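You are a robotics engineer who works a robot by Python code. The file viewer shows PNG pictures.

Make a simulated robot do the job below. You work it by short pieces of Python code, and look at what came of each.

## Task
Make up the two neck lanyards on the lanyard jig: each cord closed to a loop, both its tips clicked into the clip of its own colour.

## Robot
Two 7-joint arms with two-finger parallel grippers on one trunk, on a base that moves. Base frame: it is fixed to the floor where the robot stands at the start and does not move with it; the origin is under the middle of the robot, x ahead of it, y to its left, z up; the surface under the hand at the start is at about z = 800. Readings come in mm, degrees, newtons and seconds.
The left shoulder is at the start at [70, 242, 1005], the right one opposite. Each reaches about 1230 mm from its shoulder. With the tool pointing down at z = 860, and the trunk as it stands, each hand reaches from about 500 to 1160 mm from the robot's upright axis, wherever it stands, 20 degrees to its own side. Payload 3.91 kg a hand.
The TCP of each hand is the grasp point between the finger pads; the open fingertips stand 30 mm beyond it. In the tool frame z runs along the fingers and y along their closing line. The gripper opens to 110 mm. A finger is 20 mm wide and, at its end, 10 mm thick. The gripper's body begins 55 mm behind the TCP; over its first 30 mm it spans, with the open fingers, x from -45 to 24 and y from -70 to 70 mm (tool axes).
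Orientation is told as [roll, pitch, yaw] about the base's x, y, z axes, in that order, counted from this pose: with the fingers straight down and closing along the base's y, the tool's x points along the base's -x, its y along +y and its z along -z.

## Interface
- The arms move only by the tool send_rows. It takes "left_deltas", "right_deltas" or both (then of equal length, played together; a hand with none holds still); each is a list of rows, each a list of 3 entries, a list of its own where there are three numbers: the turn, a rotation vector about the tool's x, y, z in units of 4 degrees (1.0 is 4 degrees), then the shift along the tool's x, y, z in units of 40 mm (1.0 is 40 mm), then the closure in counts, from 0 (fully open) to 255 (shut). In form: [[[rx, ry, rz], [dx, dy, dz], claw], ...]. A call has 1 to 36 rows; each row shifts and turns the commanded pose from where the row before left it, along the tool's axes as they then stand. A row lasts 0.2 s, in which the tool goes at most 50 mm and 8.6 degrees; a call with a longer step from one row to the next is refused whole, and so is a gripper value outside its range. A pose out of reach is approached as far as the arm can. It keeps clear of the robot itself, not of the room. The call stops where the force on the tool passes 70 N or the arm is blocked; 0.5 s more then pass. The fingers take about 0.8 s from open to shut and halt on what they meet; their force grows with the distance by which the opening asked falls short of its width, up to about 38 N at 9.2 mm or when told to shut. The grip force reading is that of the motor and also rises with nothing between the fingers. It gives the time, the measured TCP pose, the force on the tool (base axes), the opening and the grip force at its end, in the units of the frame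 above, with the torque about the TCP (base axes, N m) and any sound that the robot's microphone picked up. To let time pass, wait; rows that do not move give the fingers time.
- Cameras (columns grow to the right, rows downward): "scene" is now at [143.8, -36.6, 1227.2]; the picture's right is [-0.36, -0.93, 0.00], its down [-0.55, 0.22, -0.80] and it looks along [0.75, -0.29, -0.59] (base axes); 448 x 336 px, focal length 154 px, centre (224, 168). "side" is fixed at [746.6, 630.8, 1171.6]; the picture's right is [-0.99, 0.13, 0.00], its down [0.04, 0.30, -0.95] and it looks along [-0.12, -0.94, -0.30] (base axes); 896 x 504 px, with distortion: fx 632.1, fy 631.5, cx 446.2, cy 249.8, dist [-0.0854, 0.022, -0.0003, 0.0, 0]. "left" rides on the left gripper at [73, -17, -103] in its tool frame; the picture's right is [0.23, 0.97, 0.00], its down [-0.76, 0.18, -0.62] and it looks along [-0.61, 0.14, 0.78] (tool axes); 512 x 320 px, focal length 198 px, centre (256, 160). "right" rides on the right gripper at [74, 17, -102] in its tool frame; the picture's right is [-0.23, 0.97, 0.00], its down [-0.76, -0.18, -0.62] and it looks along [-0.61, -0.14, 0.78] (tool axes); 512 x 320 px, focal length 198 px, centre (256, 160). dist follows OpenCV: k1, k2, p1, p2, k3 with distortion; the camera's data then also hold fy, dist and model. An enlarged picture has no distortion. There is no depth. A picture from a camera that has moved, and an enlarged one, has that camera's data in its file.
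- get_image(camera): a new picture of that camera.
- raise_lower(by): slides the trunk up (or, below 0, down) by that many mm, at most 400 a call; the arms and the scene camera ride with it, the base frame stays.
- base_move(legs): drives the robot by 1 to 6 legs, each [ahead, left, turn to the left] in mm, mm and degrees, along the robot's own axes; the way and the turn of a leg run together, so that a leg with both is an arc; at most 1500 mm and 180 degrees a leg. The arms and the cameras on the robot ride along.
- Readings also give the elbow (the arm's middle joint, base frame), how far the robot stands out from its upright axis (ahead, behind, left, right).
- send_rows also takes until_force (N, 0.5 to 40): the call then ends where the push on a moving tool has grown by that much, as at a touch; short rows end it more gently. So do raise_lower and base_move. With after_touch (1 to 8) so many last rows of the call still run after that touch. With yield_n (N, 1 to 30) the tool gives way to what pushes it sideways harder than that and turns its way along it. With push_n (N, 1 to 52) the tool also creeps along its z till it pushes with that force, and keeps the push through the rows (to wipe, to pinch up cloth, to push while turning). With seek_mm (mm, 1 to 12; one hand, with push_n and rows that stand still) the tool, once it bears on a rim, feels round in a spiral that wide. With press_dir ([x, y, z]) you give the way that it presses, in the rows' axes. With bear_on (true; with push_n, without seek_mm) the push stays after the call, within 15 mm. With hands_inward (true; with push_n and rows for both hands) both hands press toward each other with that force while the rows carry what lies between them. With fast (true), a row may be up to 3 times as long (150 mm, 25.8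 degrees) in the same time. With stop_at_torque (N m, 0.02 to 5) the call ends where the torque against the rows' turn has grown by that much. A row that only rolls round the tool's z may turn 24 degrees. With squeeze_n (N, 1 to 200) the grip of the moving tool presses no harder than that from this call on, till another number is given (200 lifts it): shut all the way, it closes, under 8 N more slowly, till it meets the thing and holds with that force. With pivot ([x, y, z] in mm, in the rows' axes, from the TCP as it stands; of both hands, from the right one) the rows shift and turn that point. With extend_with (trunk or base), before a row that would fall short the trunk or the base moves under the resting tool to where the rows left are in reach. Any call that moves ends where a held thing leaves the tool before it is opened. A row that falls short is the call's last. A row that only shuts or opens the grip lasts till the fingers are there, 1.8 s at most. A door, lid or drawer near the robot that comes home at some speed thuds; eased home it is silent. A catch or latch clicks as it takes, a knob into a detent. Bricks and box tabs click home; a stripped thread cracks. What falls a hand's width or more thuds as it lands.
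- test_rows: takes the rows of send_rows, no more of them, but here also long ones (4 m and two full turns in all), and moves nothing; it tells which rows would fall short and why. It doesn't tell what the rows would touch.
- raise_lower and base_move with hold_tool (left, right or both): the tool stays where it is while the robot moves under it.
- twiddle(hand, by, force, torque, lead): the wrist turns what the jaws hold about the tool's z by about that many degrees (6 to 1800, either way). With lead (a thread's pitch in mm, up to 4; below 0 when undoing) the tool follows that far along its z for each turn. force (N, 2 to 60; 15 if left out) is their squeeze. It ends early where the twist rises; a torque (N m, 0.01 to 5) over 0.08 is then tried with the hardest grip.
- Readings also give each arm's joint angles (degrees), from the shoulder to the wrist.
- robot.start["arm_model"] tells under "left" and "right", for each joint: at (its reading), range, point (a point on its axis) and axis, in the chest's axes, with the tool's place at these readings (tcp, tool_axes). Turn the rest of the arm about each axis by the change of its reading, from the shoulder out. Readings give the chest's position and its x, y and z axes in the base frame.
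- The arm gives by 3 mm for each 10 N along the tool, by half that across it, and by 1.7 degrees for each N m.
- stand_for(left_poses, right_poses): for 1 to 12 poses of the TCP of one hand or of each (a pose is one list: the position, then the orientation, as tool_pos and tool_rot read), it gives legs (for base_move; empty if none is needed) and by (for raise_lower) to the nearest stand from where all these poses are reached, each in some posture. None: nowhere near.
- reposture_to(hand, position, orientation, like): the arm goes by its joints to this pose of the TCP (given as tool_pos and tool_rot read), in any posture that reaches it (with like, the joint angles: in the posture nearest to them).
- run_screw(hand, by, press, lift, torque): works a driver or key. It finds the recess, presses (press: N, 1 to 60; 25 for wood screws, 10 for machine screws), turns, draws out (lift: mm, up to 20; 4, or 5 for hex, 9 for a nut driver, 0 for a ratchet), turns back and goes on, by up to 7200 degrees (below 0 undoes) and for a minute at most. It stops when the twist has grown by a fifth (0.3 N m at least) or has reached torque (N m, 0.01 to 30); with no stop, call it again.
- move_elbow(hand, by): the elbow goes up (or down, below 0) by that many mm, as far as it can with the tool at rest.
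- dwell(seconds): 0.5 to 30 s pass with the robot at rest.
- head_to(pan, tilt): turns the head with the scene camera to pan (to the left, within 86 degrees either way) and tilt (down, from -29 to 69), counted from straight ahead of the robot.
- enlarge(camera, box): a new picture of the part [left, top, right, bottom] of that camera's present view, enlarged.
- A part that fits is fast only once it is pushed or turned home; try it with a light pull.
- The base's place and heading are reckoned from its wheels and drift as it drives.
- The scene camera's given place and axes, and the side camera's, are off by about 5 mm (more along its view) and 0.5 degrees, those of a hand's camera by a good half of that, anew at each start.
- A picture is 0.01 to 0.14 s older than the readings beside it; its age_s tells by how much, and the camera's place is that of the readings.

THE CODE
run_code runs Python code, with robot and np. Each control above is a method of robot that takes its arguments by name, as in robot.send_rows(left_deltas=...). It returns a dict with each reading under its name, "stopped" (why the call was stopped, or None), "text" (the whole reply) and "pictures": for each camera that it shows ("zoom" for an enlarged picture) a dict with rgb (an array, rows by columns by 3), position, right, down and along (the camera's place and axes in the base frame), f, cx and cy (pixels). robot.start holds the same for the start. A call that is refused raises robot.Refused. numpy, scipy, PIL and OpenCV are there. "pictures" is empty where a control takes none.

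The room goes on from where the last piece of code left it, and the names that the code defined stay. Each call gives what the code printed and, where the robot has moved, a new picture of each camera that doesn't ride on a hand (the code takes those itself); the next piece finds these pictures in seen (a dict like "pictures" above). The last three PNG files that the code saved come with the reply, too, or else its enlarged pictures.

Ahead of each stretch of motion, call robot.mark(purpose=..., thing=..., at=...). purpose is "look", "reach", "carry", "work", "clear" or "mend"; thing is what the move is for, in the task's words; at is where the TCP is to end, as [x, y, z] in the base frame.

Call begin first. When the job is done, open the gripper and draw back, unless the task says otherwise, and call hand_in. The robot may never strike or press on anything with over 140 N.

Request:
begin()

```text
The code runs in /workdir/runs/start0.
t: 0.0
left_tool_pos: [774.5, 32.5, 1151.4]
left_tool_rot: [0.1, 0.1, 0.0]
left_force: [0.1, 0.0, -0.7]
left_moment: [0.02, 0.0, 0.02]
left_width: 109.9
left_gripper_force: 0.1
left_joint angles: [102.5, 24.8, -69.7, 87.8, -78.9, 115.3, -112.5]
left_elbow: [561.0, 436.5, 1128.9]
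right_tool_pos: [525.2, -511.9, 1056.9]
right_tool_rot: [0.0, 0.0, 0.1]
right_force: [0.4, -0.6, 0.7]
right_moment: [-0.01, -0.01, -0.01]
right_width: 110.2
right_gripper_force: 0.1
right_joint angles: [9.3, 113.5, 6.4, 121.4, 117.8, -90.8, 31.1]
right_elbow: [69.9, -737.4, 1226.3]
trunk travel left (down, up): [-450.0, 490.0]
robot x, y, heading: [-2.6, 1.0, -0.2]
stands out: [835.0, 270.0, 528.0, 838.0]
chest position: [7.0, -2.9, 1003.2]
chest axes: [[1.0, 0.0, -0.0078], [0.0, 1.0, 0.0031], [0.0078, -0.0031, 1.0]]
head pan, tilt: [-21.3, 36.0]
at 0 s; pictures: scene, side
```

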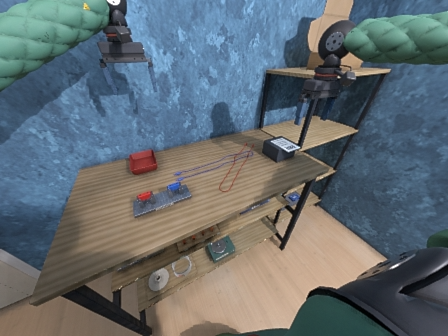

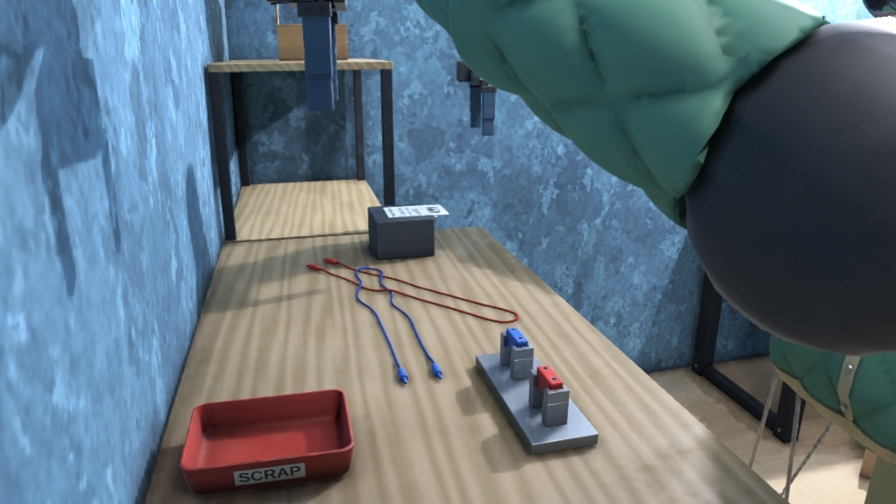

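```python
from PIL import Image
import os
print(robot.start.keys())
print(robot.start["arm_model"])
def save(p,name,scale=1):
    im=Image.fromarray(np.asarray(p["rgb"]).astype(np.uint8))
    if scale!=1: im=im.resize((int(im.width*scale),int(im.height*scale)),Image.LANCZOS)
    im.save(name)
def info(p): print({k:v for k,v in p.items() if k!='rgb'}, p['rgb'].shape)
r=robot.enlarge(camera="side",box=[460,310,620,460]); pj=r["pictures"]["zoom"]; info(pj); save(pj,"a.png")
r=robot.enlarge(camera="side",box=[350,180,470,270]); pc=r["pictures"]["zoom"]; info(pc); save(pc,"b.png")
r=robot.enlarge(camera="side",box=[290,240,540,400]); pco=r["pictures"]["zoom"]; info(pco); save(pco,"c.png")
```

```text
dict_keys(['stopped', 'text', 't', 'left_tool_pos', 'left_tool_rot', 'left_force', 'left_moment', 'left_width', 'left_gripper_force', 'left_joint angles', 'left_elbow', 'right_tool_pos', 'right_tool_rot', 'right_force', 'right_moment', 'right_width', 'right_gripper_force', 'right_joint angles', 'right_elbow', 'trunk travel left (down, up)', 'robot x, y, heading', 'stands out', 'chest position', 'chest axes', 'head pan, tilt', 'pictures', 'arm_model'])
{'left': {'at': [102.48, 24.83, -69.73, 87.81, -78.87, 115.25, -112.5], 'range': [[-66.0, 170.0], [-23.0, 147.0], [-147.0, 147.0], [2.0, 144.0], [-164.0, 164.0], [-115.0, 115.0], [-172.0, 172.0]], 'point': [[62.1, 159.0, 0.7], [62.1, 245.6, 0.5], [205.6, 313.8, 33.2], [551.9, 441.5, 125.5], [638.6, 325.1, 202.0], [754.0, 42.2, 349.9], [754.8, 42.0, 294.9]], 'axis': [[0.0, -1.0, 0.0031], [-0.2238, 0.003, 0.9746], [-0.8846, -0.4205, -0.2018], [0.3517, -0.3171, -0.8808], [-0.34, 0.8334, -0.4358], [0.9237, 0.383, 0.0118], [-0.0148, 0.0049, 0.9999]], 'slides': [False, False, False, False, False, False, False], 'tcp': [756.8, 41.3, 159.9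], 'tool_axes': [[-0.9999, -0.0004, -0.0148], [-0.0003, 1.0, -0.0049], [0.0148, -0.0049, -0.9999]]}, 'right': {'at': [9.26, 113.46, 6.45, 121.38, 117.83, -90.8, 31.06], 'range': [[-66.0, 170.0], [-23.0, 147.0], [-147.0, 147.0], [2.0, 144.0], [-164.0, 164.0], [-115.0, 115.0], [-172.0, 172.0]], 'point': [[62.1, -152.8, 1.7], [62.1, -239.4, 2.0], [51.2, -388.0, 66.1], [61.5, -733.1, 225.7], [214.8, -678.9, 247.3], [505.5, -503.8, 255.4], [506.3, -504.1, 200.4]], 'axis': [[0.0, -1.0, 0.0031], [-0.9857, -0.0005, -0.1687], [-0.0672, -0.9161, 0.3953], [-0.2645, 0.3984, 0.8783], [0.8564, 0.5158, 0.0239], [0.5157, -0.8567, 0.0123], [0.0148, -0.0055, -0.9999]], 'slides': [False, False, False, False, False, False, False], 'tcp': [508.3, -504.8, 65.4], 'tool_axes': [[-0.9999, 0.0001, -0.0148], [0.0002, 1.0, -0.0055], [0.0148, -0.0055, -0.9999]]}}
{'position': array([ 746.6,  630.8, 1171.6]), 'right': array([-0.9915,  0.1299,  0.    ]), 'down': array([ 0.0394,  0.3008, -0.9529]), 'along': array([-0.1238, -0.9448, -0.3033]), 'f': 2081.7, 'cx': 134.3, 'cy': -198.7, 'age_s': 0.093} (506, 896, 3)
{'position': array([ 746.6,  630.8, 1171.6]), 'right': array([-0.9915,  0.1299,  0.    ]), 'down': array([ 0.0394,  0.3008, -0.9529]), 'along': array([-0.1238, -0.9448, -0.3033]), 'f': 3536.2, 'cx': 651.2, 'cy': 392.1, 'age_s': 0.093} (506, 896, 3)
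{'position': array([ 746.6,  630.8, 1171.6]), 'right': array([-0.9915,  0.1299,  0.    ]), 'down': array([ 0.0394,  0.3008, -0.9529]), 'along': array([-0.1238, -0.9448, -0.3033]), 'f': 1975.6, 'cx': 546.9, 'cy': 30.8, 'age_s': 0.093} (506, 896, 3)
at 0 s; pictures: a.png, b.png, c.png
```

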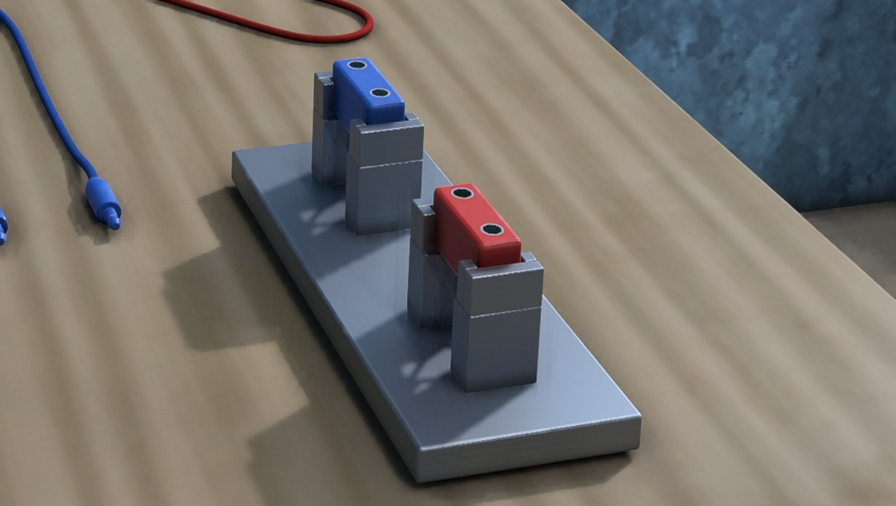

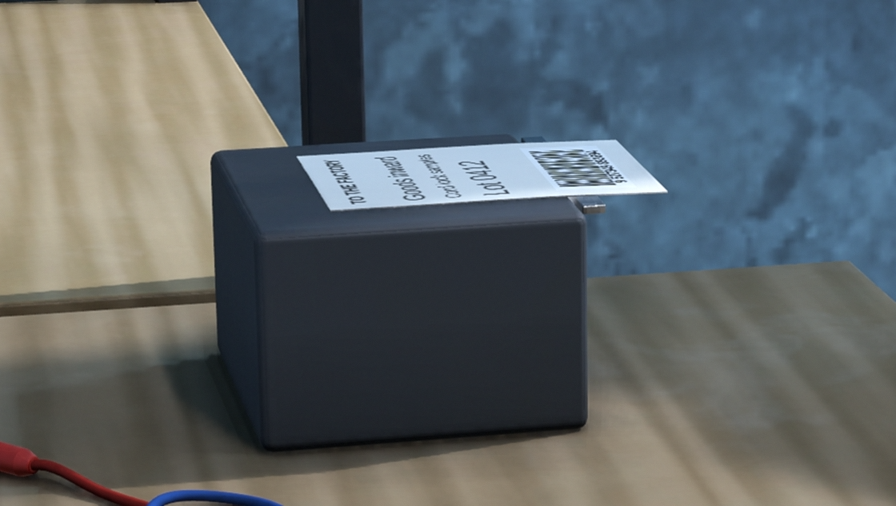

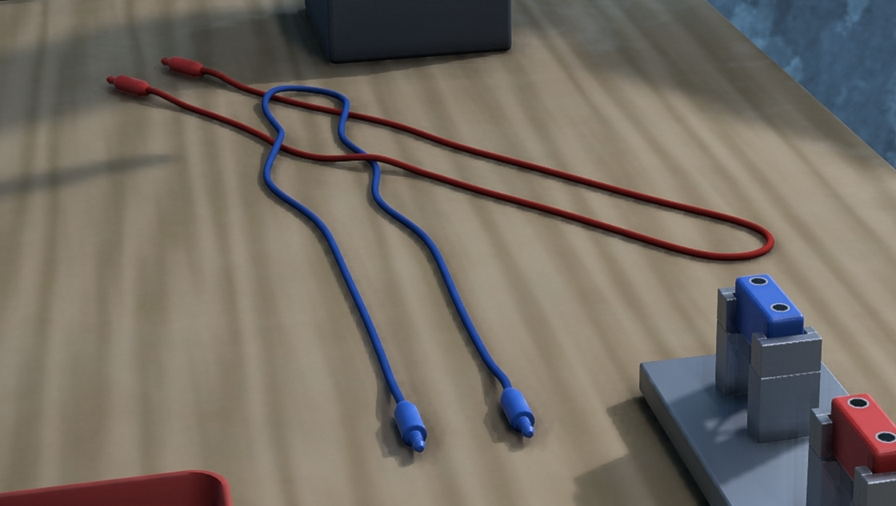

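```python
r=robot.enlarge(camera="side",box=[340,255,420,305]); px=r["pictures"]["zoom"]; info(px); save(px,"a.png")
r=robot.enlarge(camera="scene",box=[160,135,270,205]); ps=r["pictures"]["zoom"]; info(ps); save(ps,"b.png")
r=robot.enlarge(camera="scene",box=[125,160,205,220]); psj=r["pictures"]["zoom"]; info(psj); save(psj,"c.png")
```

```text
{'position': array([ 746.6,  630.8, 1171.6]), 'right': array([-0.9915,  0.1299,  0.    ]), 'down': array([ 0.0394,  0.3008, -0.9529]), 'along': array([-0.1238, -0.9448, -0.3033]), 'f': 6369.9, 'cx': 1116.7, 'cy': -52.9, 'age_s': 0.093} (506, 896, 3)
{'position': array([ 143.8,  -36.6, 1227.2]), 'right': array([-0.3632, -0.9317,  0.    ]), 'down': array([-0.5541,  0.216 , -0.8039]), 'along': array([ 0.7491, -0.2919, -0.5947]), 'f': 628.9, 'cx': 260.7, 'cy': 159.9, 'age_s': 0.042} (336, 448, 3)
{'position': array([ 143.8,  -36.6, 1227.2]), 'right': array([-0.3632, -0.9317,  0.    ]), 'down': array([-0.5541,  0.216 , -0.8039]), 'along': array([ 0.7491, -0.2919, -0.5947]), 'f': 864.8, 'cx': 554.4, 'cy': 44.8, 'age_s': 0.042} (336, 448, 3)
at 0 s; pictures: a.png, b.png, c.png
```

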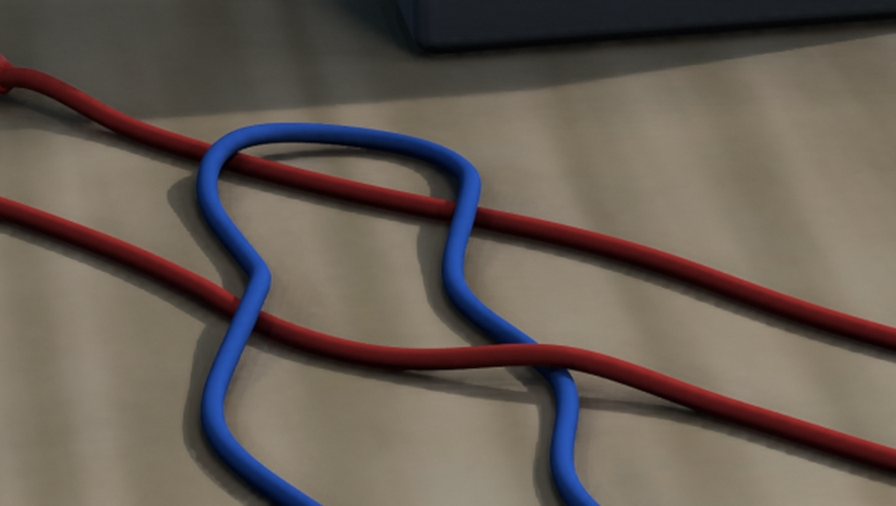

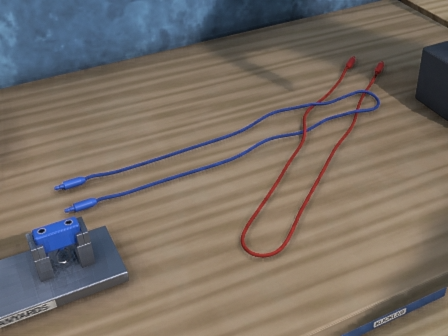

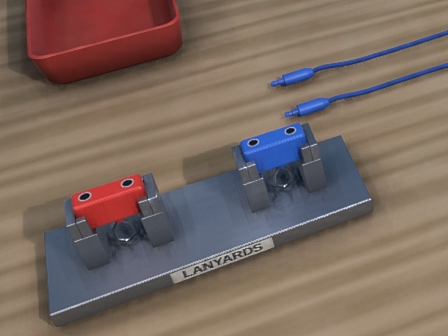

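```python
r=robot.get_image(camera="left"); pl=r["pictures"]["left"]; info(pl); save(pl,"a.png",2)
r=robot.get_image(camera="right"); pr=r["pictures"]["right"]; info(pr); save(pr,"b.png",2)
print(r["text"])
```

```text
{'position': array([ 700.6,   15.8, 1253.2]), 'right': array([-0.2278,  0.9738,  0.0011]), 'down': array([0.7605, 0.1772, 0.6246]), 'along': array([ 0.608 ,  0.1431, -0.7809]), 'f': 197.5, 'cx': 256.0, 'cy': 160.0, 'age_s': 0.022} (320, 512, 3)
{'position': array([ 450.3, -493.5, 1161.3]), 'right': array([0.2267, 0.9739, 0.0018]), 'down': array([ 0.7619, -0.1785,  0.6226]), 'along': array([ 0.6068, -0.1398, -0.7826]), 'f': 197.5, 'cx': 256.0, 'cy': 160.0, 'age_s': 0.022} (320, 512, 3)
taken
at 0 s; pictures: a.png, b.png
```

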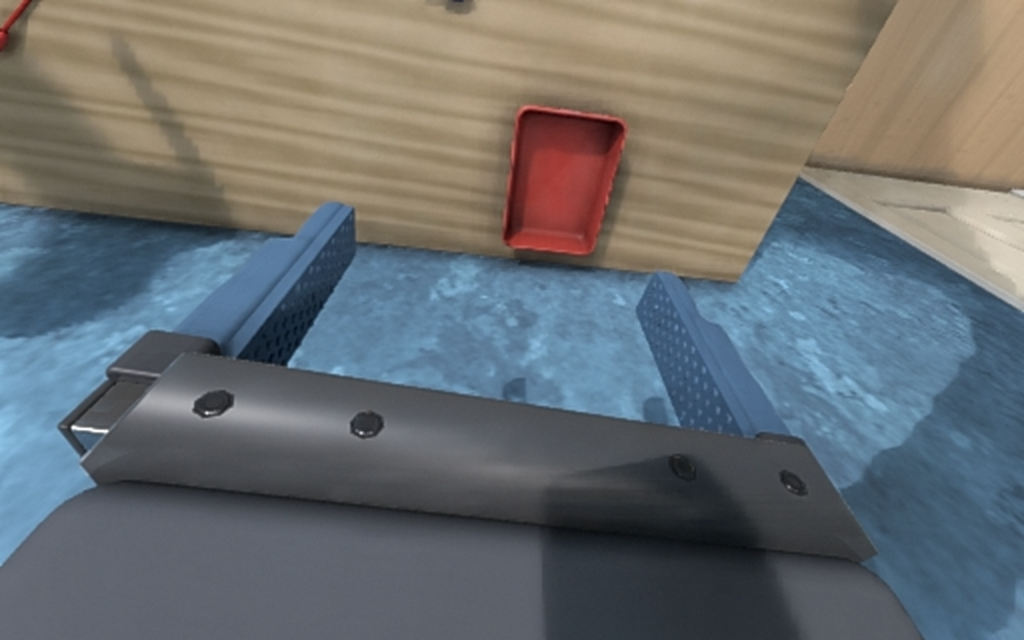

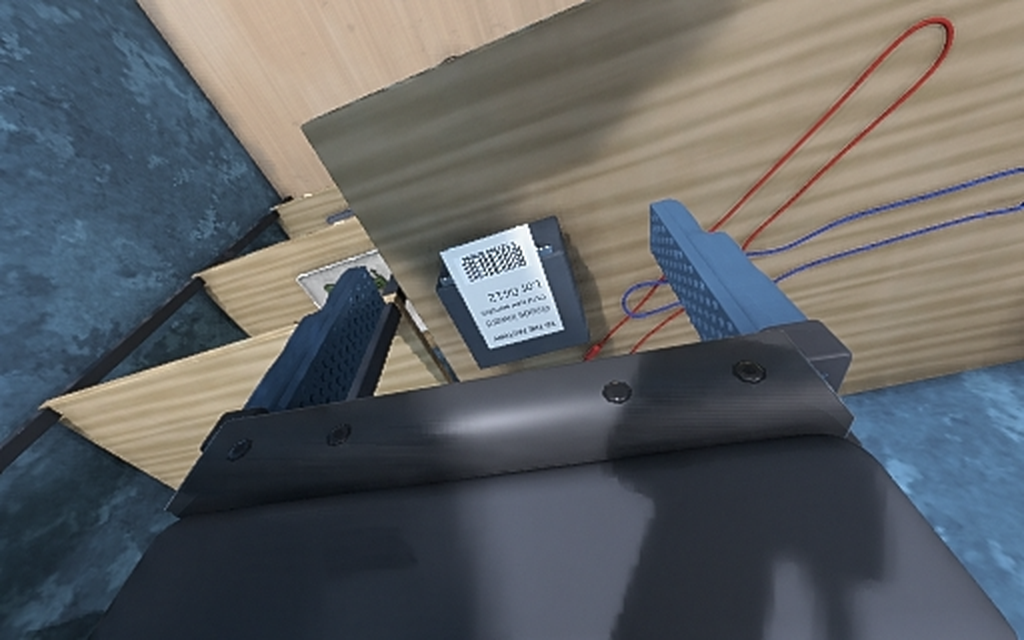

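```python
def ray(p,u,v):
    d=np.array(p["along"])+np.array(p["right"])*(u-p["cx"])/p["f"]+np.array(p["down"])*(v-p["cy"])/p["f"]
    return np.array(p["position"],float), d/np.linalg.norm(d)
def tri(*obs):
    A=np.zeros((3,3));b=np.zeros(3);rs=[]
    for p,u,v in obs:
        o,d=ray(p,u,v);M=np.eye(3)-np.outer(d,d);A+=M;b+=M@o;rs.append((o,M))
    x=np.linalg.solve(A,b)
    return x,[round(float(np.linalg.norm(M@(x-o))),1) for o,M in rs]
def onz(p,u,v,z):
    o,d=ray(p,u,v);return o+d*(z-o[2])/d[2]
def proj(p,X):
    d=np.array(X,float)-np.array(p["position"]);z=d@np.array(p["along"])
    return np.array([p["cx"]+p["f"]*(d@np.array(p["right"]))/z,p["cy"]+p["f"]*(d@np.array(p["down"]))/z])
np.set_printoptions(precision=1,suppress=True)
print("red L",tri((pj,492,229.5),(psj,84,196.5)))
print("red R",tri((pj,461.5,193),(psj,127.5,183)))
print("blue L",tri((pj,380,92.5),(psj,253.5,143)))
print("blue R",tri((pj,357.5,64.5),(psj,290,131)))
print("B1 pin",tri((pco,420,449),(psj,272,84)))
print("B1 rear",tri((pco,404,404),(psj,314,72)))
print("B2 pin",tri((pco,530,434),(psj,286,114)))
print("B2 rear",tri((pco,510,391),(psj,329,102)))
print("R1 rear",tri((pco,150,90),(ps,347,69)))
print("R1 pin",tri((pco,108,79),(ps,353,56)))
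print("R2 rear",tri((pco,204,70),(ps,376,75)))
print("R2 pin",tri((pco,162,61),(ps,382,61)))
print("red bight",tri((pco,770,243),(ps,258,255)))
print("jig corner",tri((pj,421,449),(psj,45,232)),tri((pj,640,416),(psj,53,317)),tri((pj,233,152),(psj,341,135)))
r=robot.enlarge(camera="side",box=[385,355,455,395]); pbt=r["pictures"]["zoom"]; info(pbt); save(pbt,"a.png")
r=robot.enlarge(camera="side",box=[295,245,355,280]); prt=r["pictures"]["zoom"]; info(prt); save(prt,"b.png")
r=robot.enlarge(camera="scene",box=[215,138,265,175]); ps2=r["pictures"]["zoom"]; info(ps2); save(ps2,"c.png",2)
```

```text
red L (array([567.8,  90.3, 858.9]), [1.0, 1.0])
red R (array([570.4,  66.9, 858.8]), [0.9, 0.9])
blue L (array([578.4,  -5.7, 859.2]), [0.9, 0.9])
blue R (array([581. , -28.3, 859.6]), [0.9, 0.9])
B1 pin (array([709.3, -21.3, 802.4]), [1.1, 1.1])
B1 rear (array([712.8, -54.3, 803.1]), [0.4, 0.4])
B2 pin (array([667.8, -26.6, 803.1]), [1.5, 1.5])
B2 rear (array([671.1, -59.1, 803.3]), [0.5, 0.5])
R1 rear (array([ 831.6, -434.6,  804.5]), [0.4, 0.4])
R1 pin (array([ 857.1, -457.1,  806.2]), [2.3, 2.3])
R2 rear (array([ 802.5, -464.4,  804.5]), [0.1, 0.1])
R2 pin (array([ 828.6, -488.4,  805.7]), [2.6, 2.6])
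red bight (array([ 536.7, -186.7,  803.5]), [1.3, 1.3])
jig corner (array([598.2, 128.3, 811.2]), [1.5, 1.5]) (array([528.9, 119.6, 810.1]), [1.2, 1.2]) (array([619.8, -60.1, 812. ]), [1.4, 1.4])
{'position': array([ 746.6,  630.8, 1171.6]), 'right': array([-1. ,  0.1,  0. ]), 'down': array([ 0. ,  0.3, -1. ]), 'along': array([-0.1, -0.9, -0.3]), 'f': 7881.4, 'cx': 776.2, 'cy': -1316.6, 'age_s': 0.093} (506, 896, 3)
{'position': array([ 746.6,  630.8, 1171.6]), 'right': array([-1. ,  0.1,  0. ]), 'down': array([ 0. ,  0.3, -1. ]), 'along': array([-0.1, -0.9, -0.3]), 'f': 9073.3, 'cx': 2194.7, 'cy': 68.9, 'age_s': 0.093} (506, 896, 3)
{'position': array([ 143.8,  -36.6, 1227.2]), 'right': array([-0.4, -0.9,  0. ]), 'down': array([-0.6,  0.2, -0.8]), 'along': array([ 0.7, -0.3, -0.6]), 'f': 1383.7, 'cx': 80.6, 'cy': 271.0, 'age_s': 0.042} (336, 448, 3)
at 0 s; pictures: a.png, b.png, c.png
```

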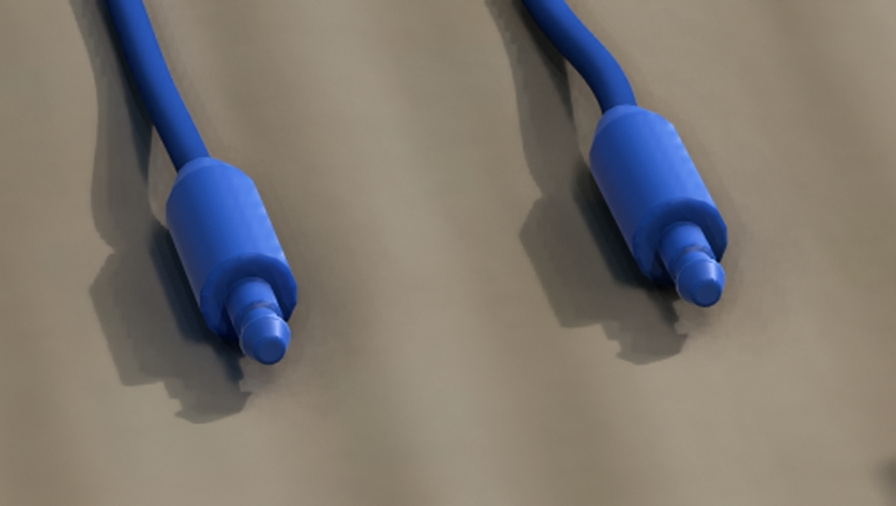

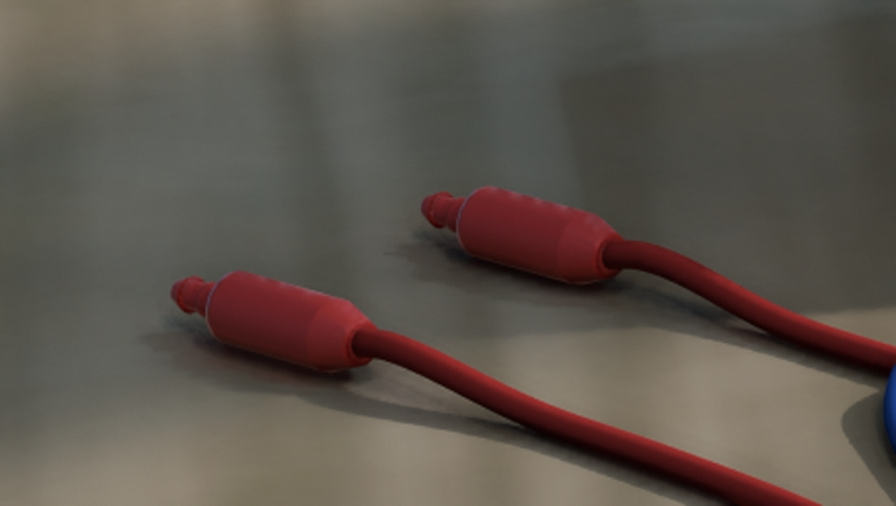

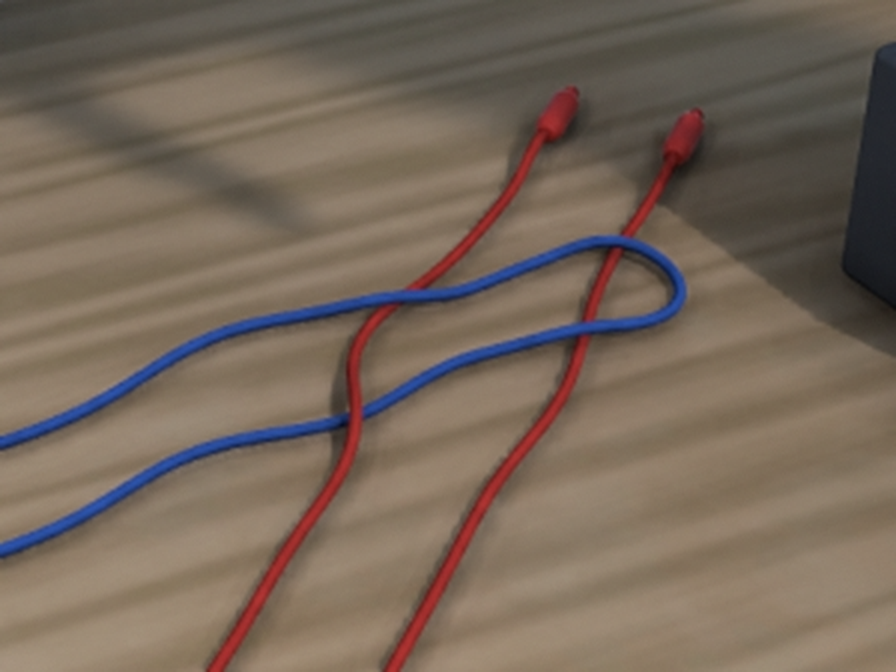

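```python
import cv2
from PIL import ImageDraw
def topview(p,z=802,xr=(400,1000),yr=(-650,250),s=1.2,grid=50):
    # picture: up = +x, left = +y
    H=int((xr[1]-xr[0])*s);W=int((yr[1]-yr[0])*s)
    X=xr[1]-np.arange(H)[:,None]/s+np.zeros((1,W));Y=yr[1]-np.arange(W)[None,:]/s+np.zeros((H,1))
    D=np.stack([X,Y,np.full_like(X,z)],-1)-np.array(p["position"])
    zz=D@np.array(p["along"]);u=p["cx"]+p["f"]*(D@np.array(p["right"]))/zz;v=p["cy"]+p["f"]*(D@np.array(p["down"]))/zz
    u[zz<1]=-10
    im=cv2.remap(np.asarray(p["rgb"]).astype(np.uint8),u.astype(np.float32),v.astype(np.float32),cv2.INTER_CUBIC)
    im=Image.fromarray(im);d=ImageDraw.Draw(im,"RGBA")
    if grid:
        for x in np.arange(np.ceil(xr[0]/grid)*grid,xr[1]+1,grid):
            d.line([(0,(xr[1]-x)*s),(W,(xr[1]-x)*s)],fill=(255,255,255,60));d.text((2,(xr[1]-x)*s),str(int(x)),fill=(255,255,0,255))
        for y in np.arange(np.ceil(yr[0]/grid)*grid,yr[1]+1,grid):
            d.line([((yr[1]-y)*s,0),((yr[1]-y)*s,H)],fill=(255,255,255,60));d.text(((yr[1]-y)*s+2,2),str(int(y)),fill=(255,255,0,255))
    return im
r=robot.enlarge(camera="side",box=[150,200,750,504]); pw=r["pictures"]["zoom"]
topview(pw).save("a.png")
r=robot.enlarge(camera="scene",box=[120,110,320,230]); pw2=r["pictures"]["zoom"]
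topview(pw2).save("b.png")
print("box",[tri((pc,u,v),(pw2,*proj(pw2,onz(pc,u,v,800))))[0] for u,v in [(265,450),(587,427),(218,355)]])
```

```text
box [array([ 729.3, -480.8,  800. ]), array([ 621.4, -491.1,  800. ]), array([ 743.1, -590.2,  800.1])]
at 0 s; pictures: a.png, b.png
```

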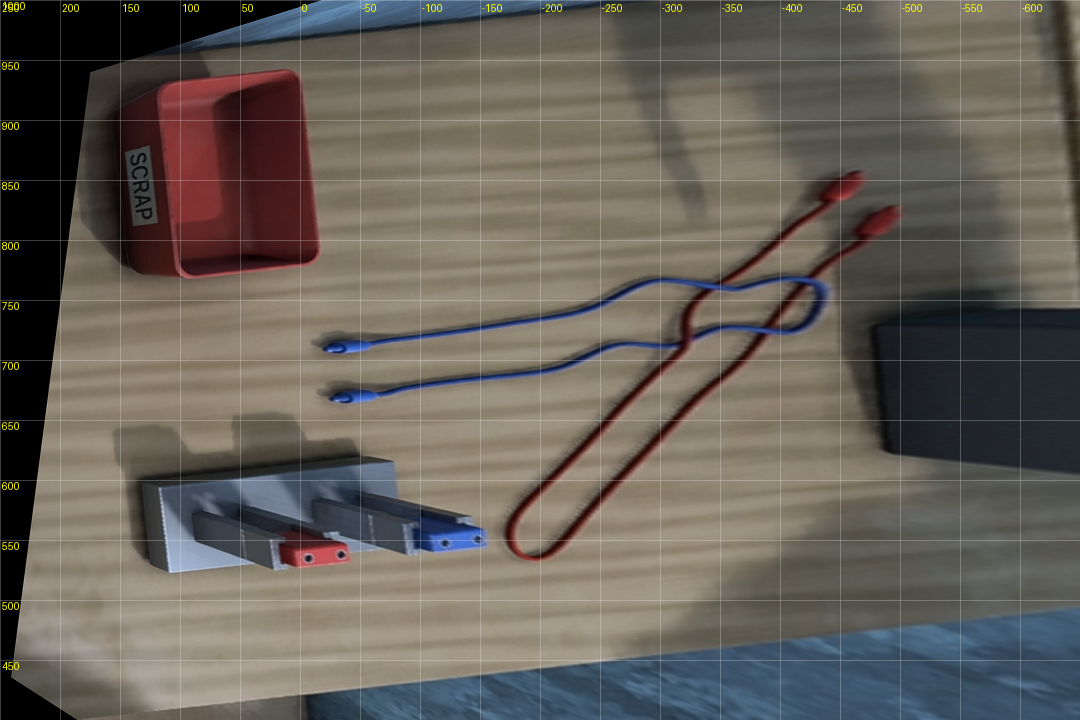

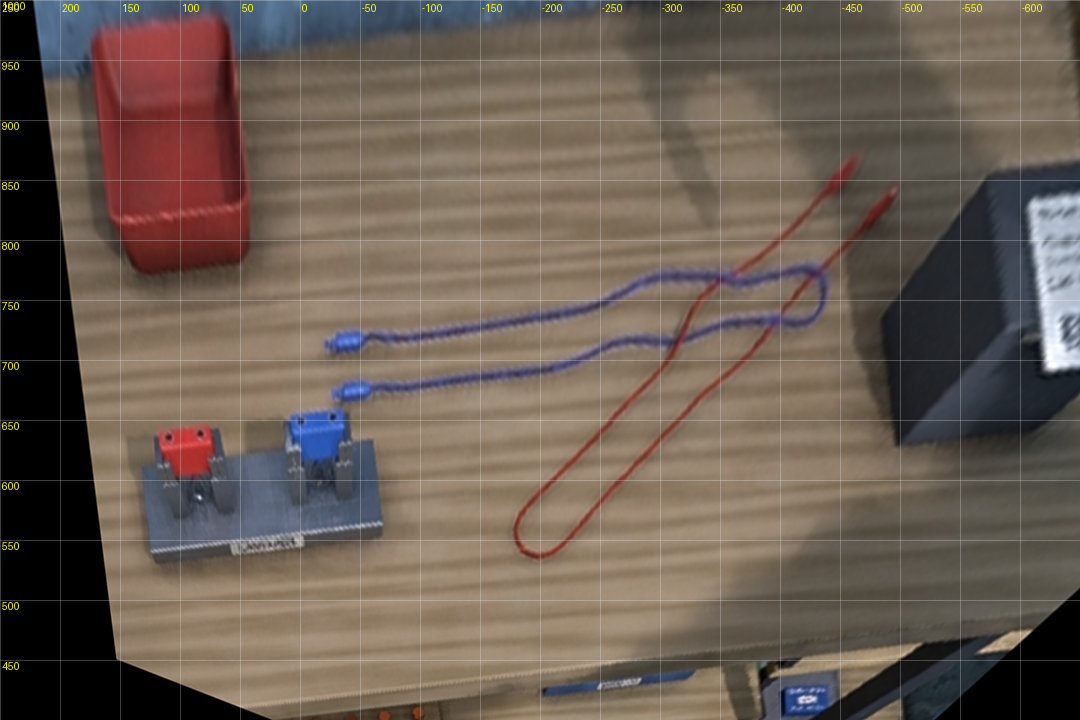

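```python
from scipy.spatial.transform import Rotation as Rot, Slerp
R0=np.diag([-1.,1,-1])
def Rm(rpy): return Rot.from_euler('xyz',rpy,degrees=True).as_matrix()@R0
def rpy(R): return Rot.from_matrix(R@R0).as_euler('xyz',degrees=True)
state=dict(robot.start)
def pose(h): return np.array(state[h+"_tool_pos"],float),Rm(state[h+"_tool_rot"])
def rows_from(p,R,poses,claws):
    rows=[]
    for (q,S),c in zip(poses,claws):
        w=Rot.from_matrix(R.T@S).as_rotvec(degrees=True)/4
        d=R.T@(np.array(q)-p)/40
        rows.append([[float(x) for x in w],[float(x) for x in d],int(round(c))]);p,R=np.array(q,float),S
    return rows
p,R=pose("right")
t=robot.test_rows(right_deltas=rows_from(p,R,[([540,-190,900],Rm([0,0,46])),([540,-190,830],Rm([0,0,46])),([560,-200,1260],Rm([0,0,46])),([850,-60,1260],Rm([0,0,6])),([890,-450,835],Rm([0,0,6]))],[0]*5))
print(t)
r=robot.enlarge(camera="scene",box=[70,0,190,90]); save(r["pictures"]["zoom"],"a.png",2)
r=robot.enlarge(camera="scene",box=[270,10,400,160]); save(r["pictures"]["zoom"],"b.png",2)
r=robot.enlarge(camera="side",box=[260,0,520,146]); save(r["pictures"]["zoom"],"c.png",1)
```

```text
{'stopped': None, 'text': 'right hand would fall short: row 4, 5 (row 4: joint 2 at its end (1 is at the shoulder); short by 144.0 mm and 18.0 degrees; another posture of the arm reaches the last pose; with extend_with the robot looks for a place from which the rows are in reach)', 'right hand would fall short': 'row 4, 5 (row 4: joint 2 at its end (1 is at the shoulder); short by 144.0 mm and 18.0 degrees; another posture of the arm reaches the last pose; with extend_with the robot looks for a place from which the rows are in reach)', 'pictures': {}}
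at 0 s; pictures: scene, side, a.png, b.png, c.png
```

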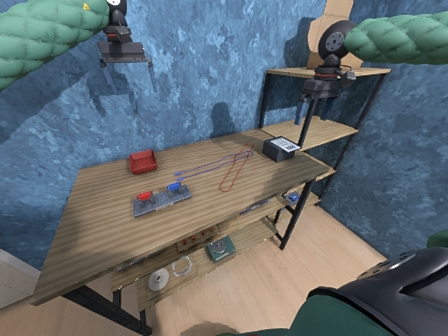

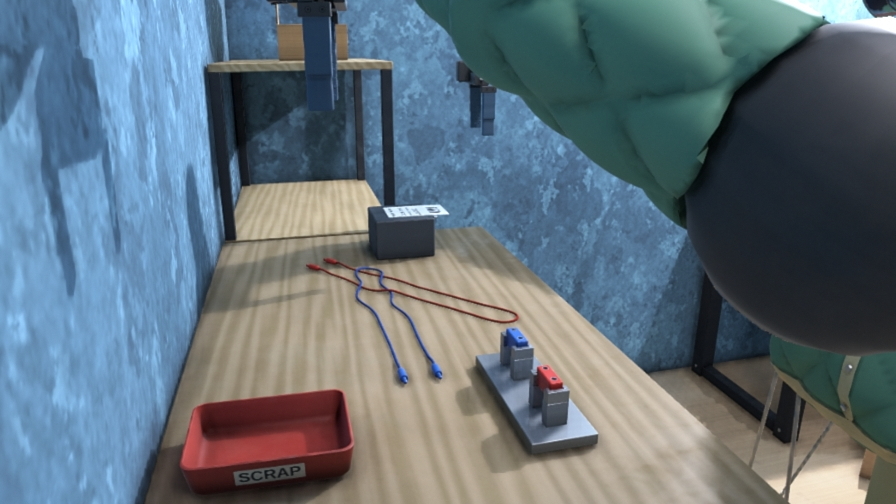

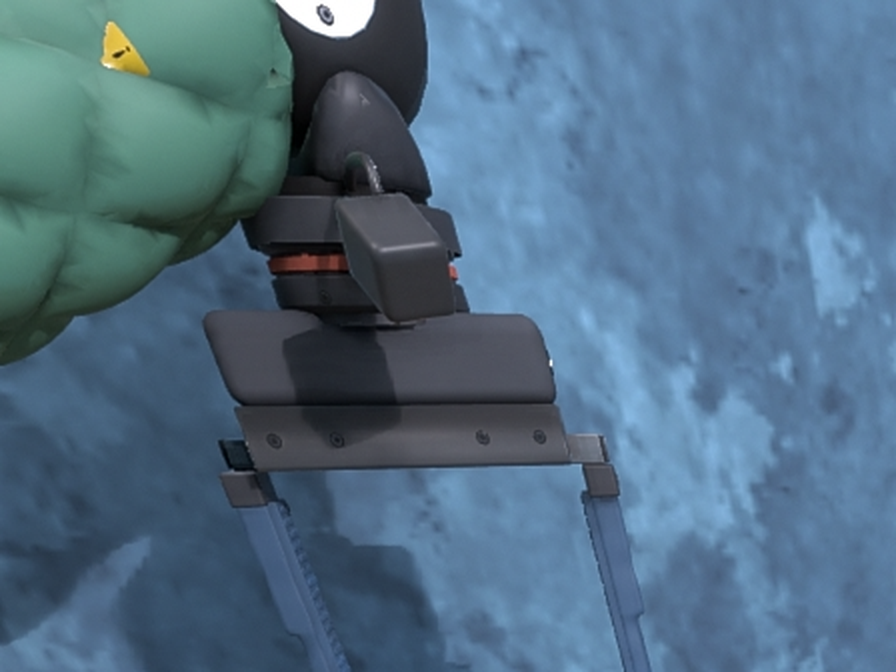

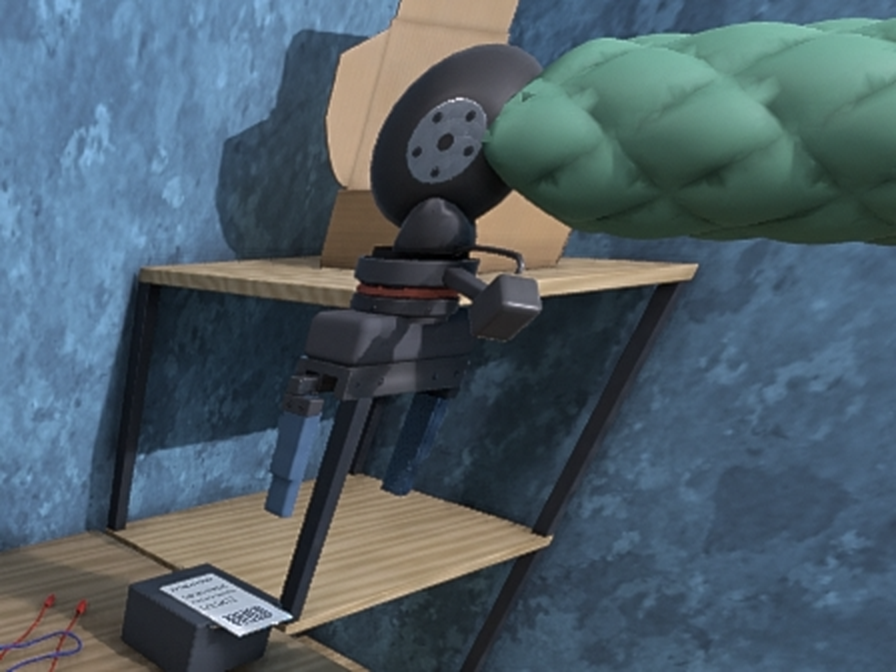

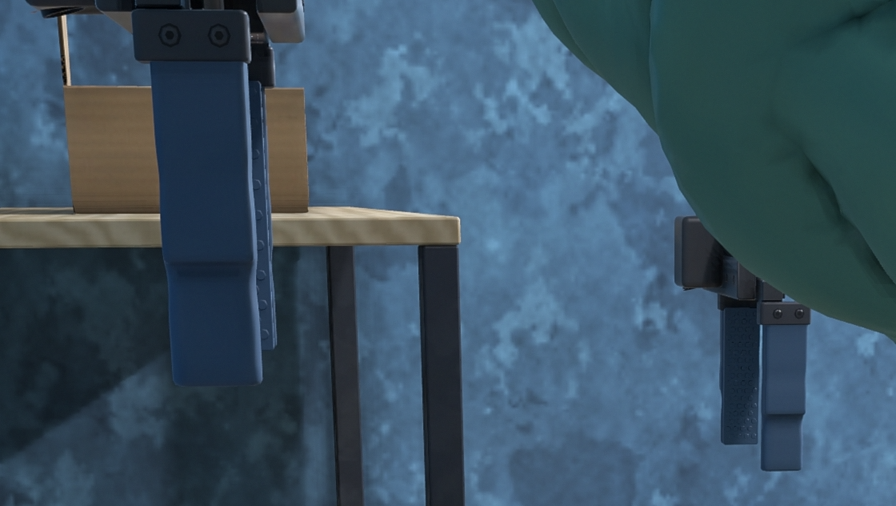

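```python
from scipy.optimize import least_squares
AM=robot.start["arm_model"]
def fk(h,q,chest=None,full=False):
    m=AM[h];R=np.eye(3);t=np.zeros(3);pts=[]
    for i in range(7):
        a=np.array(m["axis"][i]);a=a/np.linalg.norm(a);c=np.array(m["point"][i])
        pts.append(R@c+t)
        Ri=Rot.from_rotvec(a*np.radians(q[i]-m["at"][i])).as_matrix()
        t=R@(c-Ri@c)+t;R=R@Ri
    P=R@np.array(m["tcp"])+t;T=R@np.array(m["tool_axes"]).T
    C=np.array(robot.start["chest axes"]).T;c0=np.array(robot.start["chest position"]) if chest is None else np.array(chest)
    if full: return C@P+c0,C@T,[C@x+c0 for x in pts]
    return C@P+c0,C@T
for h in("left","right"):
    P,T,pts=fk(h,AM[h]["at"],full=True);print(h,P,rpy(T),[x for x in pts],state[h+"_elbow"])
def ik(h,P,T,q0,chest=None,w=0.02):
    lo,hi=np.array(AM[h]["range"]).T;q0=np.clip(q0,lo+1e-3,hi-1e-3)
    def f(q):
        p,R=fk(h,q,chest)
        return np.r_[p-P,Rot.from_matrix(R@T.T).as_rotvec(degrees=True)*3,w*(q-q0)]
    s=least_squares(f,q0,bounds=(lo,hi),max_nfev=60)
    return s.x,np.linalg.norm(s.fun[:6])
def Rtip(a,u,th,side):
    # a: pin direction, u: direction from the tip towards the hand (normal to a), th: lean of the fingers towards the pin; side=+1: pin on the camera's side
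    a=np.array(a,float);a/=np.linalg.norm(a);u=np.array(u,float);u-=a*(a@u);u/=np.linalg.norm(u);t=np.radians(th)
    z=np.sin(t)*a-np.cos(t)*u;x=side*(np.cos(t)*a+np.sin(t)*u)
    return np.c_[x,np.cross(z,x),z]
def hd(d): return np.array([np.cos(np.radians(d)),np.sin(np.radians(d)),0])
rng=np.random.default_rng(0)
def sols(h,P,T,chest=None,n=14):
    lo,hi=np.array(AM[h]["range"]).T;out=[]
    for k in range(n):
        q,e=ik(h,P,T,lo+(hi-lo)*rng.random(7),chest,w=0.002)
        if e<1: out.append((min(np.minimum(q-lo,hi-q)),q,fk(h,q,chest,True)[2][3]))
    return sorted(out,key=lambda s:-s[0])
import time;t0=time.time()
for h,head in(("right",0),("left",-20)):
  for dz,dx in((0,0),(200,0),(200,-200)):
    for side in(1,-1):
        T=Rtip([0,0,-1],-hd(head),15,side);P=np.array([578,-6,872])-26*T[:,2]
        s=sols(h,P,T,np.array(robot.start["chest position"])+[dx,0,dz],n=8)
        print(h,head,dz,dx,side,[(round(m),q.round(),e.round()) for m,q,e in s[:2]])
print(time.time()-t0)
```

```text
left [ 765.    37.9 1157.3] [-0.1 -0.4  0. ] [array([  69.1,  156.1, 1003.9]), array([  69.1,  242.7, 1004. ]), array([ 212.9,  310.8, 1035.8]), array([ 559.9,  438.2, 1125.8]), array([ 647.2,  321.6, 1201.2]), array([ 763.7,   38.2, 1347.3]), array([ 764.1,   38.2, 1292.3])] [561.0, 436.5, 1128.9]
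right [ 515.8 -507.9 1063.1] [-0.1 -0.4 -0. ] [array([  69.1, -155.7, 1003.9]), array([  69.1, -242.3, 1004. ]), array([  58.7, -391.1, 1067.7]), array([  70.3, -736.7, 1226.1]), array([ 223.7, -682.6, 1246.7]), array([ 514.5, -507.5, 1253.1]), array([ 514.9, -507.6, 1198.1])] [69.9, -737.4, 1226.3]
right 0 0 0 1 []
right 0 0 0 -1 []
right 0 200 0 1 [(9, array([ -15.,   -8.,  -30.,  135.,  140.,   52., -161.]), array([ -42., -151.,  681.])), (9, array([ -11.,   -1.,  -34.,  135.,  139.,   57., -152.]), array([  -4., -215.,  668.]))]
right 0 200 0 -1 [(9, array([   8.,   20.,  -52.,  135.,  -41.,  -77., -128.]), array([ 166., -399.,  694.])), (0, array([ 104.,    2., -145.,  135., -164.,  109.,  153.]), array([ 601., -237., 1307.]))]
right 0 200 -200 1 [(28, array([ 55.,  32., -83., 116., -16., -82.,  86.]), array([ 265., -496.,  933.])), (28, array([  80.,   29., -111.,  116.,   -6.,  -87.,  109.]), array([ 349., -474., 1105.]))]
right 0 200 -200 -1 [(28, array([  73.,   31., -103.,  116.,   -9.,  -86.,  -78.]), array([ 327., -489., 1051.])), (28, array([  26.,   20.,  -49.,  116.,  -27.,  -70., -124.]), array([ 116., -398.,  747.]))]
left -20 0 0 1 []
left -20 0 0 -1 []
left -20 200 0 1 [(7, array([-18., -13., -19., 137.,  -0., -49., -19.]), array([-60., 105., 696.])), (7, array([-10.,   4., -28., 137., -11., -51.,   8.]), array([  6., 267., 666.]))]
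left -20 200 0 -1 [(7, array([-19., -15., -19., 137.,   1., -49., 159.]), array([-63.,  91., 700.])), (7, array([  71.,   37., -114.,  137.,  -22.,  -84.,  -80.]), array([ 495.,  539., 1046.]))]
left -20 200 -200 1 [(27, array([ 13.,   9., -28., 117.,  -3., -50.,  18.]), array([ 20., 314., 688.])), (27, array([ 45.,  36., -70., 117., -12., -56.,  71.]), array([202., 531., 887.]))]
left -20 200 -200 -1 [(27, array([  74.,   37., -104.,  117.,  -14.,  -62.,  -81.]), array([ 303.,  539., 1070.])), (27, array([  44.,   36.,  -69.,  117.,  -12.,  -56., -110.]), array([198., 529., 882.]))]
20.57473373413086
at 0 s; pictures: none, as the robot has not moved
```

```python
def rod(a,t):
    K=np.array([[0,-a[2],a[1]],[a[2],0,-a[0]],[-a[1],a[0],0]]);return np.eye(3)+np.sin(t)*K+(1-np.cos(t))*K@K
MD={h:dict(ax=np.array([np.array(a)/np.linalg.norm(a) for a in AM[h]["axis"]]),pt=np.array(AM[h]["point"]),at=np.array(AM[h]["at"]),tcp=np.array(AM[h]["tcp"]),T=np.array(AM[h]["tool_axes"]).T,lo=np.array(AM[h]["range"])[:,0],hi=np.array(AM[h]["range"])[:,1]) for h in AM}
CH=np.array(robot.start["chest axes"]).T;C0=np.array(robot.start["chest position"])
def fkj(h,q,c0):
    m=MD[h];R=CH.copy();t=np.array(c0,float);pts=[];axs=[]
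    for i in range(7):
        c=m["pt"][i];pts.append(R@c+t);axs.append(R@m["ax"][i])
        Ri=rod(m["ax"][i],np.radians(q[i]-m["at"][i]));t=R@(c-Ri@c)+t;R=R@Ri
    P=R@m["tcp"]+t;pts=np.array(pts);axs=np.array(axs)
    J=np.r_[np.cross(axs,P-pts).T*np.pi/180,axs.T*3]
    return P,R@m["T"],J,pts
def ik2(h,P,T,q,c0,it=40,center=0.0):
    m=MD[h];q=np.array(q,float)
    for k in range(it):
        p,R,J,pts=fkj(h,q,c0)
        e=np.r_[P-p,Rot.from_matrix(T@R.T).as_rotvec(degrees=True)*3]
        if np.linalg.norm(e)<0.05 and (center==0 or k>8):break
        Ji=J.T@np.linalg.inv(J@J.T+0.05*np.eye(6));dq=Ji@e
        if center:
            s=(q-(m["lo"]+m["hi"])/2)/((m["hi"]-m["lo"])/2);dq+=(np.eye(7)-Ji@J)@(-center*s**5*10)
        dq*=min(1,25/max(1e-9,np.abs(dq).max()));q=np.clip(q+dq,m["lo"],m["hi"])
    return q,np.linalg.norm(e),pts
def margin(h,q): return min(np.minimum(q-MD[h]["lo"],MD[h]["hi"]-q))
def interp(keys,n=8):
    out=[]
    for (p0,R0_),(p1,R1_) in zip(keys[:-1],keys[1:]):
        sl=Slerp([0,1],Rot.from_matrix([R0_,R1_]))
        for s in np.linspace(0,1,n+1)[1:]: out.append((np.array(p0)*(1-s)+np.array(p1)*s,sl(s).as_matrix()))
    return out
TH=15
def gp(c,T): return (np.array(c,float)-26*T[:,2],T)
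Tp=Rtip(hd(96),[0,0,1],TH,-1);Ti=Rtip([0,0,-1],-hd(-20),TH,-1)
print(rpy(Tp),rpy(Ti))
Lk=[pose("left"),gp([640,150,1000],Tp),gp([669,-45,805],Tp),gp([650,-40,900],Tp),gp([581,-28,872],Ti),gp([690,-40,900],Tp),gp([840,-90,805],Tp),gp([760,0,920],Tp),gp([568,90,872],Ti)]
Rk=[pose("right"),([540,-187,830],Rm([0,0,46])),([600,-220,1300],Rm([0,0,46])),([815,-50,1290],Rm([0,0,6])),([865,-510,835],Rm([0,0,6]))]
for dz in(200,300,400):
  for h,K in(("left",Lk),("right",Rk)):
    q=MD[h]["at"].copy()
    for z in np.linspace(0,dz,6): q,e,pts=ik2(h,*K[0],q,C0+[0,0,z],center=0.3)
    print(dz,h)
    for i,(P,T) in enumerate(interp(K)):
        q,e,pts=ik2(h,P,T,q,C0+[0,0,dz],center=0.3,it=15)
        if i%8==7: print("  ",q.round(),round(e,1),"m",round(margin(h,q)),"elbow",pts[3].round())
```

```text
[  0. -15.  96.] [  0.  75. 160.]
200 left
   [ 108.   39. -111.  119.  -84.   90.   -8.] 0.0 m 25 elbow [ 494.  556. 1330.]
   [  91.   16. -112.  101.  -93.   84.    1.] 0.0 m 31 elbow [ 598.  359. 1196.]
   [  97.   18. -108.  106.  -87.   88.    3.] 0.0 m 27 elbow [ 591.  378. 1257.]
   [  98.   16. -139.  138. -164.   95.  130.] 122.5 m 0 elbow [ 589.  394. 1227.]
   [ 107.   13. -120.  101.  -78.   77.   -3.] 0.0 m 27 elbow [ 586.  335. 1339.]
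   [  89.    6. -111.   71.  -89.   84.  -18.] 0.0 m 29 elbow [ 610.  263. 1181.]
   [  97.   20. -108.   94.  -87.   89.  -11.] 0.0 m 26 elbow [ 587.  393. 1260.]
   [   2.   39.  -40.  144. -164.   59.   46.] 136.1 m 0 elbow [131. 580. 784.]
200 right
   [-64. 144.  34. 130.  80. -46.  42.] 0.0 m 2 elbow [ 490. -541. 1371.]
   [-32. 133.  53. 118. 127. -83.  10.] 0.0 m 14 elbow [ 295. -615. 1527.]
   [-58. 147.  72.  86. 119. -90.  50.] 92.2 m 0 elbow [ 475. -507. 1446.]
   [-66. 139.  28.  78. 122. -51.   9.] 44.1 m 0 elbow [ 463. -587. 1344.]
300 left
   [  97.   39. -109.  118.  -94.   89.   -6.] 0.0 m 26 elbow [ 510.  556. 1346.]
   [  81.   15. -111.   96. -102.   83.    0.] 0.0 m 32 elbow [ 591.  353. 1208.]
   [  88.   18. -109.  103.  -96.   87.    3.] 0.0 m 28 elbow [ 594.  374. 1269.]
   [  82.   22. -135.  133. -164.   92.  121.] 175.9 m 0 elbow [ 560.  442. 1188.]
   [  99.   11. -123.   98.  -85.   73.   -2.] 0.0 m 24 elbow [ 601.  320. 1372.]
   [  81.    4. -110.   65.  -95.   81.  -20.] 0.0 m 27 elbow [ 602.  247. 1206.]
   [  89.   19. -107.   92.  -95.   87.  -11.] 0.0 m 28 elbow [ 591.  388. 1282.]
   [ -23.   -1.  -10.  132. -164.   37.  -21.] 3.3 m 0 elbow [-105.  229.  791.]
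300 right
   [-66. 147.  29. 125.  70. -39.  50.] 80.8 m 0 elbow [ 506. -522. 1463.]
   [-36. 133.  48. 123. 120. -75.  13.] 0.0 m 14 elbow [ 319. -618. 1605.]
   [-62. 147.  69.  90. 115. -83.  52.] 78.7 m 0 elbow [ 493. -508. 1513.]
   [-66. 144.  22.  74. 131. -41.   5.] 142.3 m 0 elbow [ 490. -550. 1453.]
400 left
   [  86.   39. -108.  114. -103.   88.   -6.] 0.0 m 27 elbow [ 512.  552. 1361.]
   [  72.   14. -110.   88. -109.   81.   -3.] 0.0 m 34 elbow [ 571.  341. 1225.]
   [  78.   17. -108.   98. -105.   85.    1.] 0.0 m 30 elbow [ 583.  367. 1285.]
   [  39.   37.  -96.  128. -164.   73.   89.] 243.9 m 0 elbow [ 345.  541. 1045.]
   [  82.   15. -112.   93. -101.   82.   -2.] 0.0 m 33 elbow [ 593.  350. 1312.]
   [  72.    2. -107.   56. -103.   80.  -23.] 0.0 m 25 elbow [ 580.  223. 1222.]
   [  80.   18. -106.   87. -102.   85.  -12.] 0.0 m 30 elbow [ 584.  378. 1301.]
   [ -25.   -0.   -9.  122. -156.   26.  -29.] 0.1 m 8 elbow [-122.  236.  897.]
400 right
   [-66. 147.  26. 120.  59. -35.  59.] 194.8 m 0 elbow [ 505. -523. 1562.]
   [-42. 134.  43. 126. 112. -66.  16.] 0.0 m 13 elbow [ 353. -611. 1681.]
   [-66. 147.  65.  93. 111. -76.  53.] 79.3 m 0 elbow [ 507. -509. 1582.]
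   [-66. 147.  18.  71. 137. -34.   2.] 259.3 m 0 elbow [ 504. -527. 1559.]
at 0 s; pictures: none, as the robot has not moved
```

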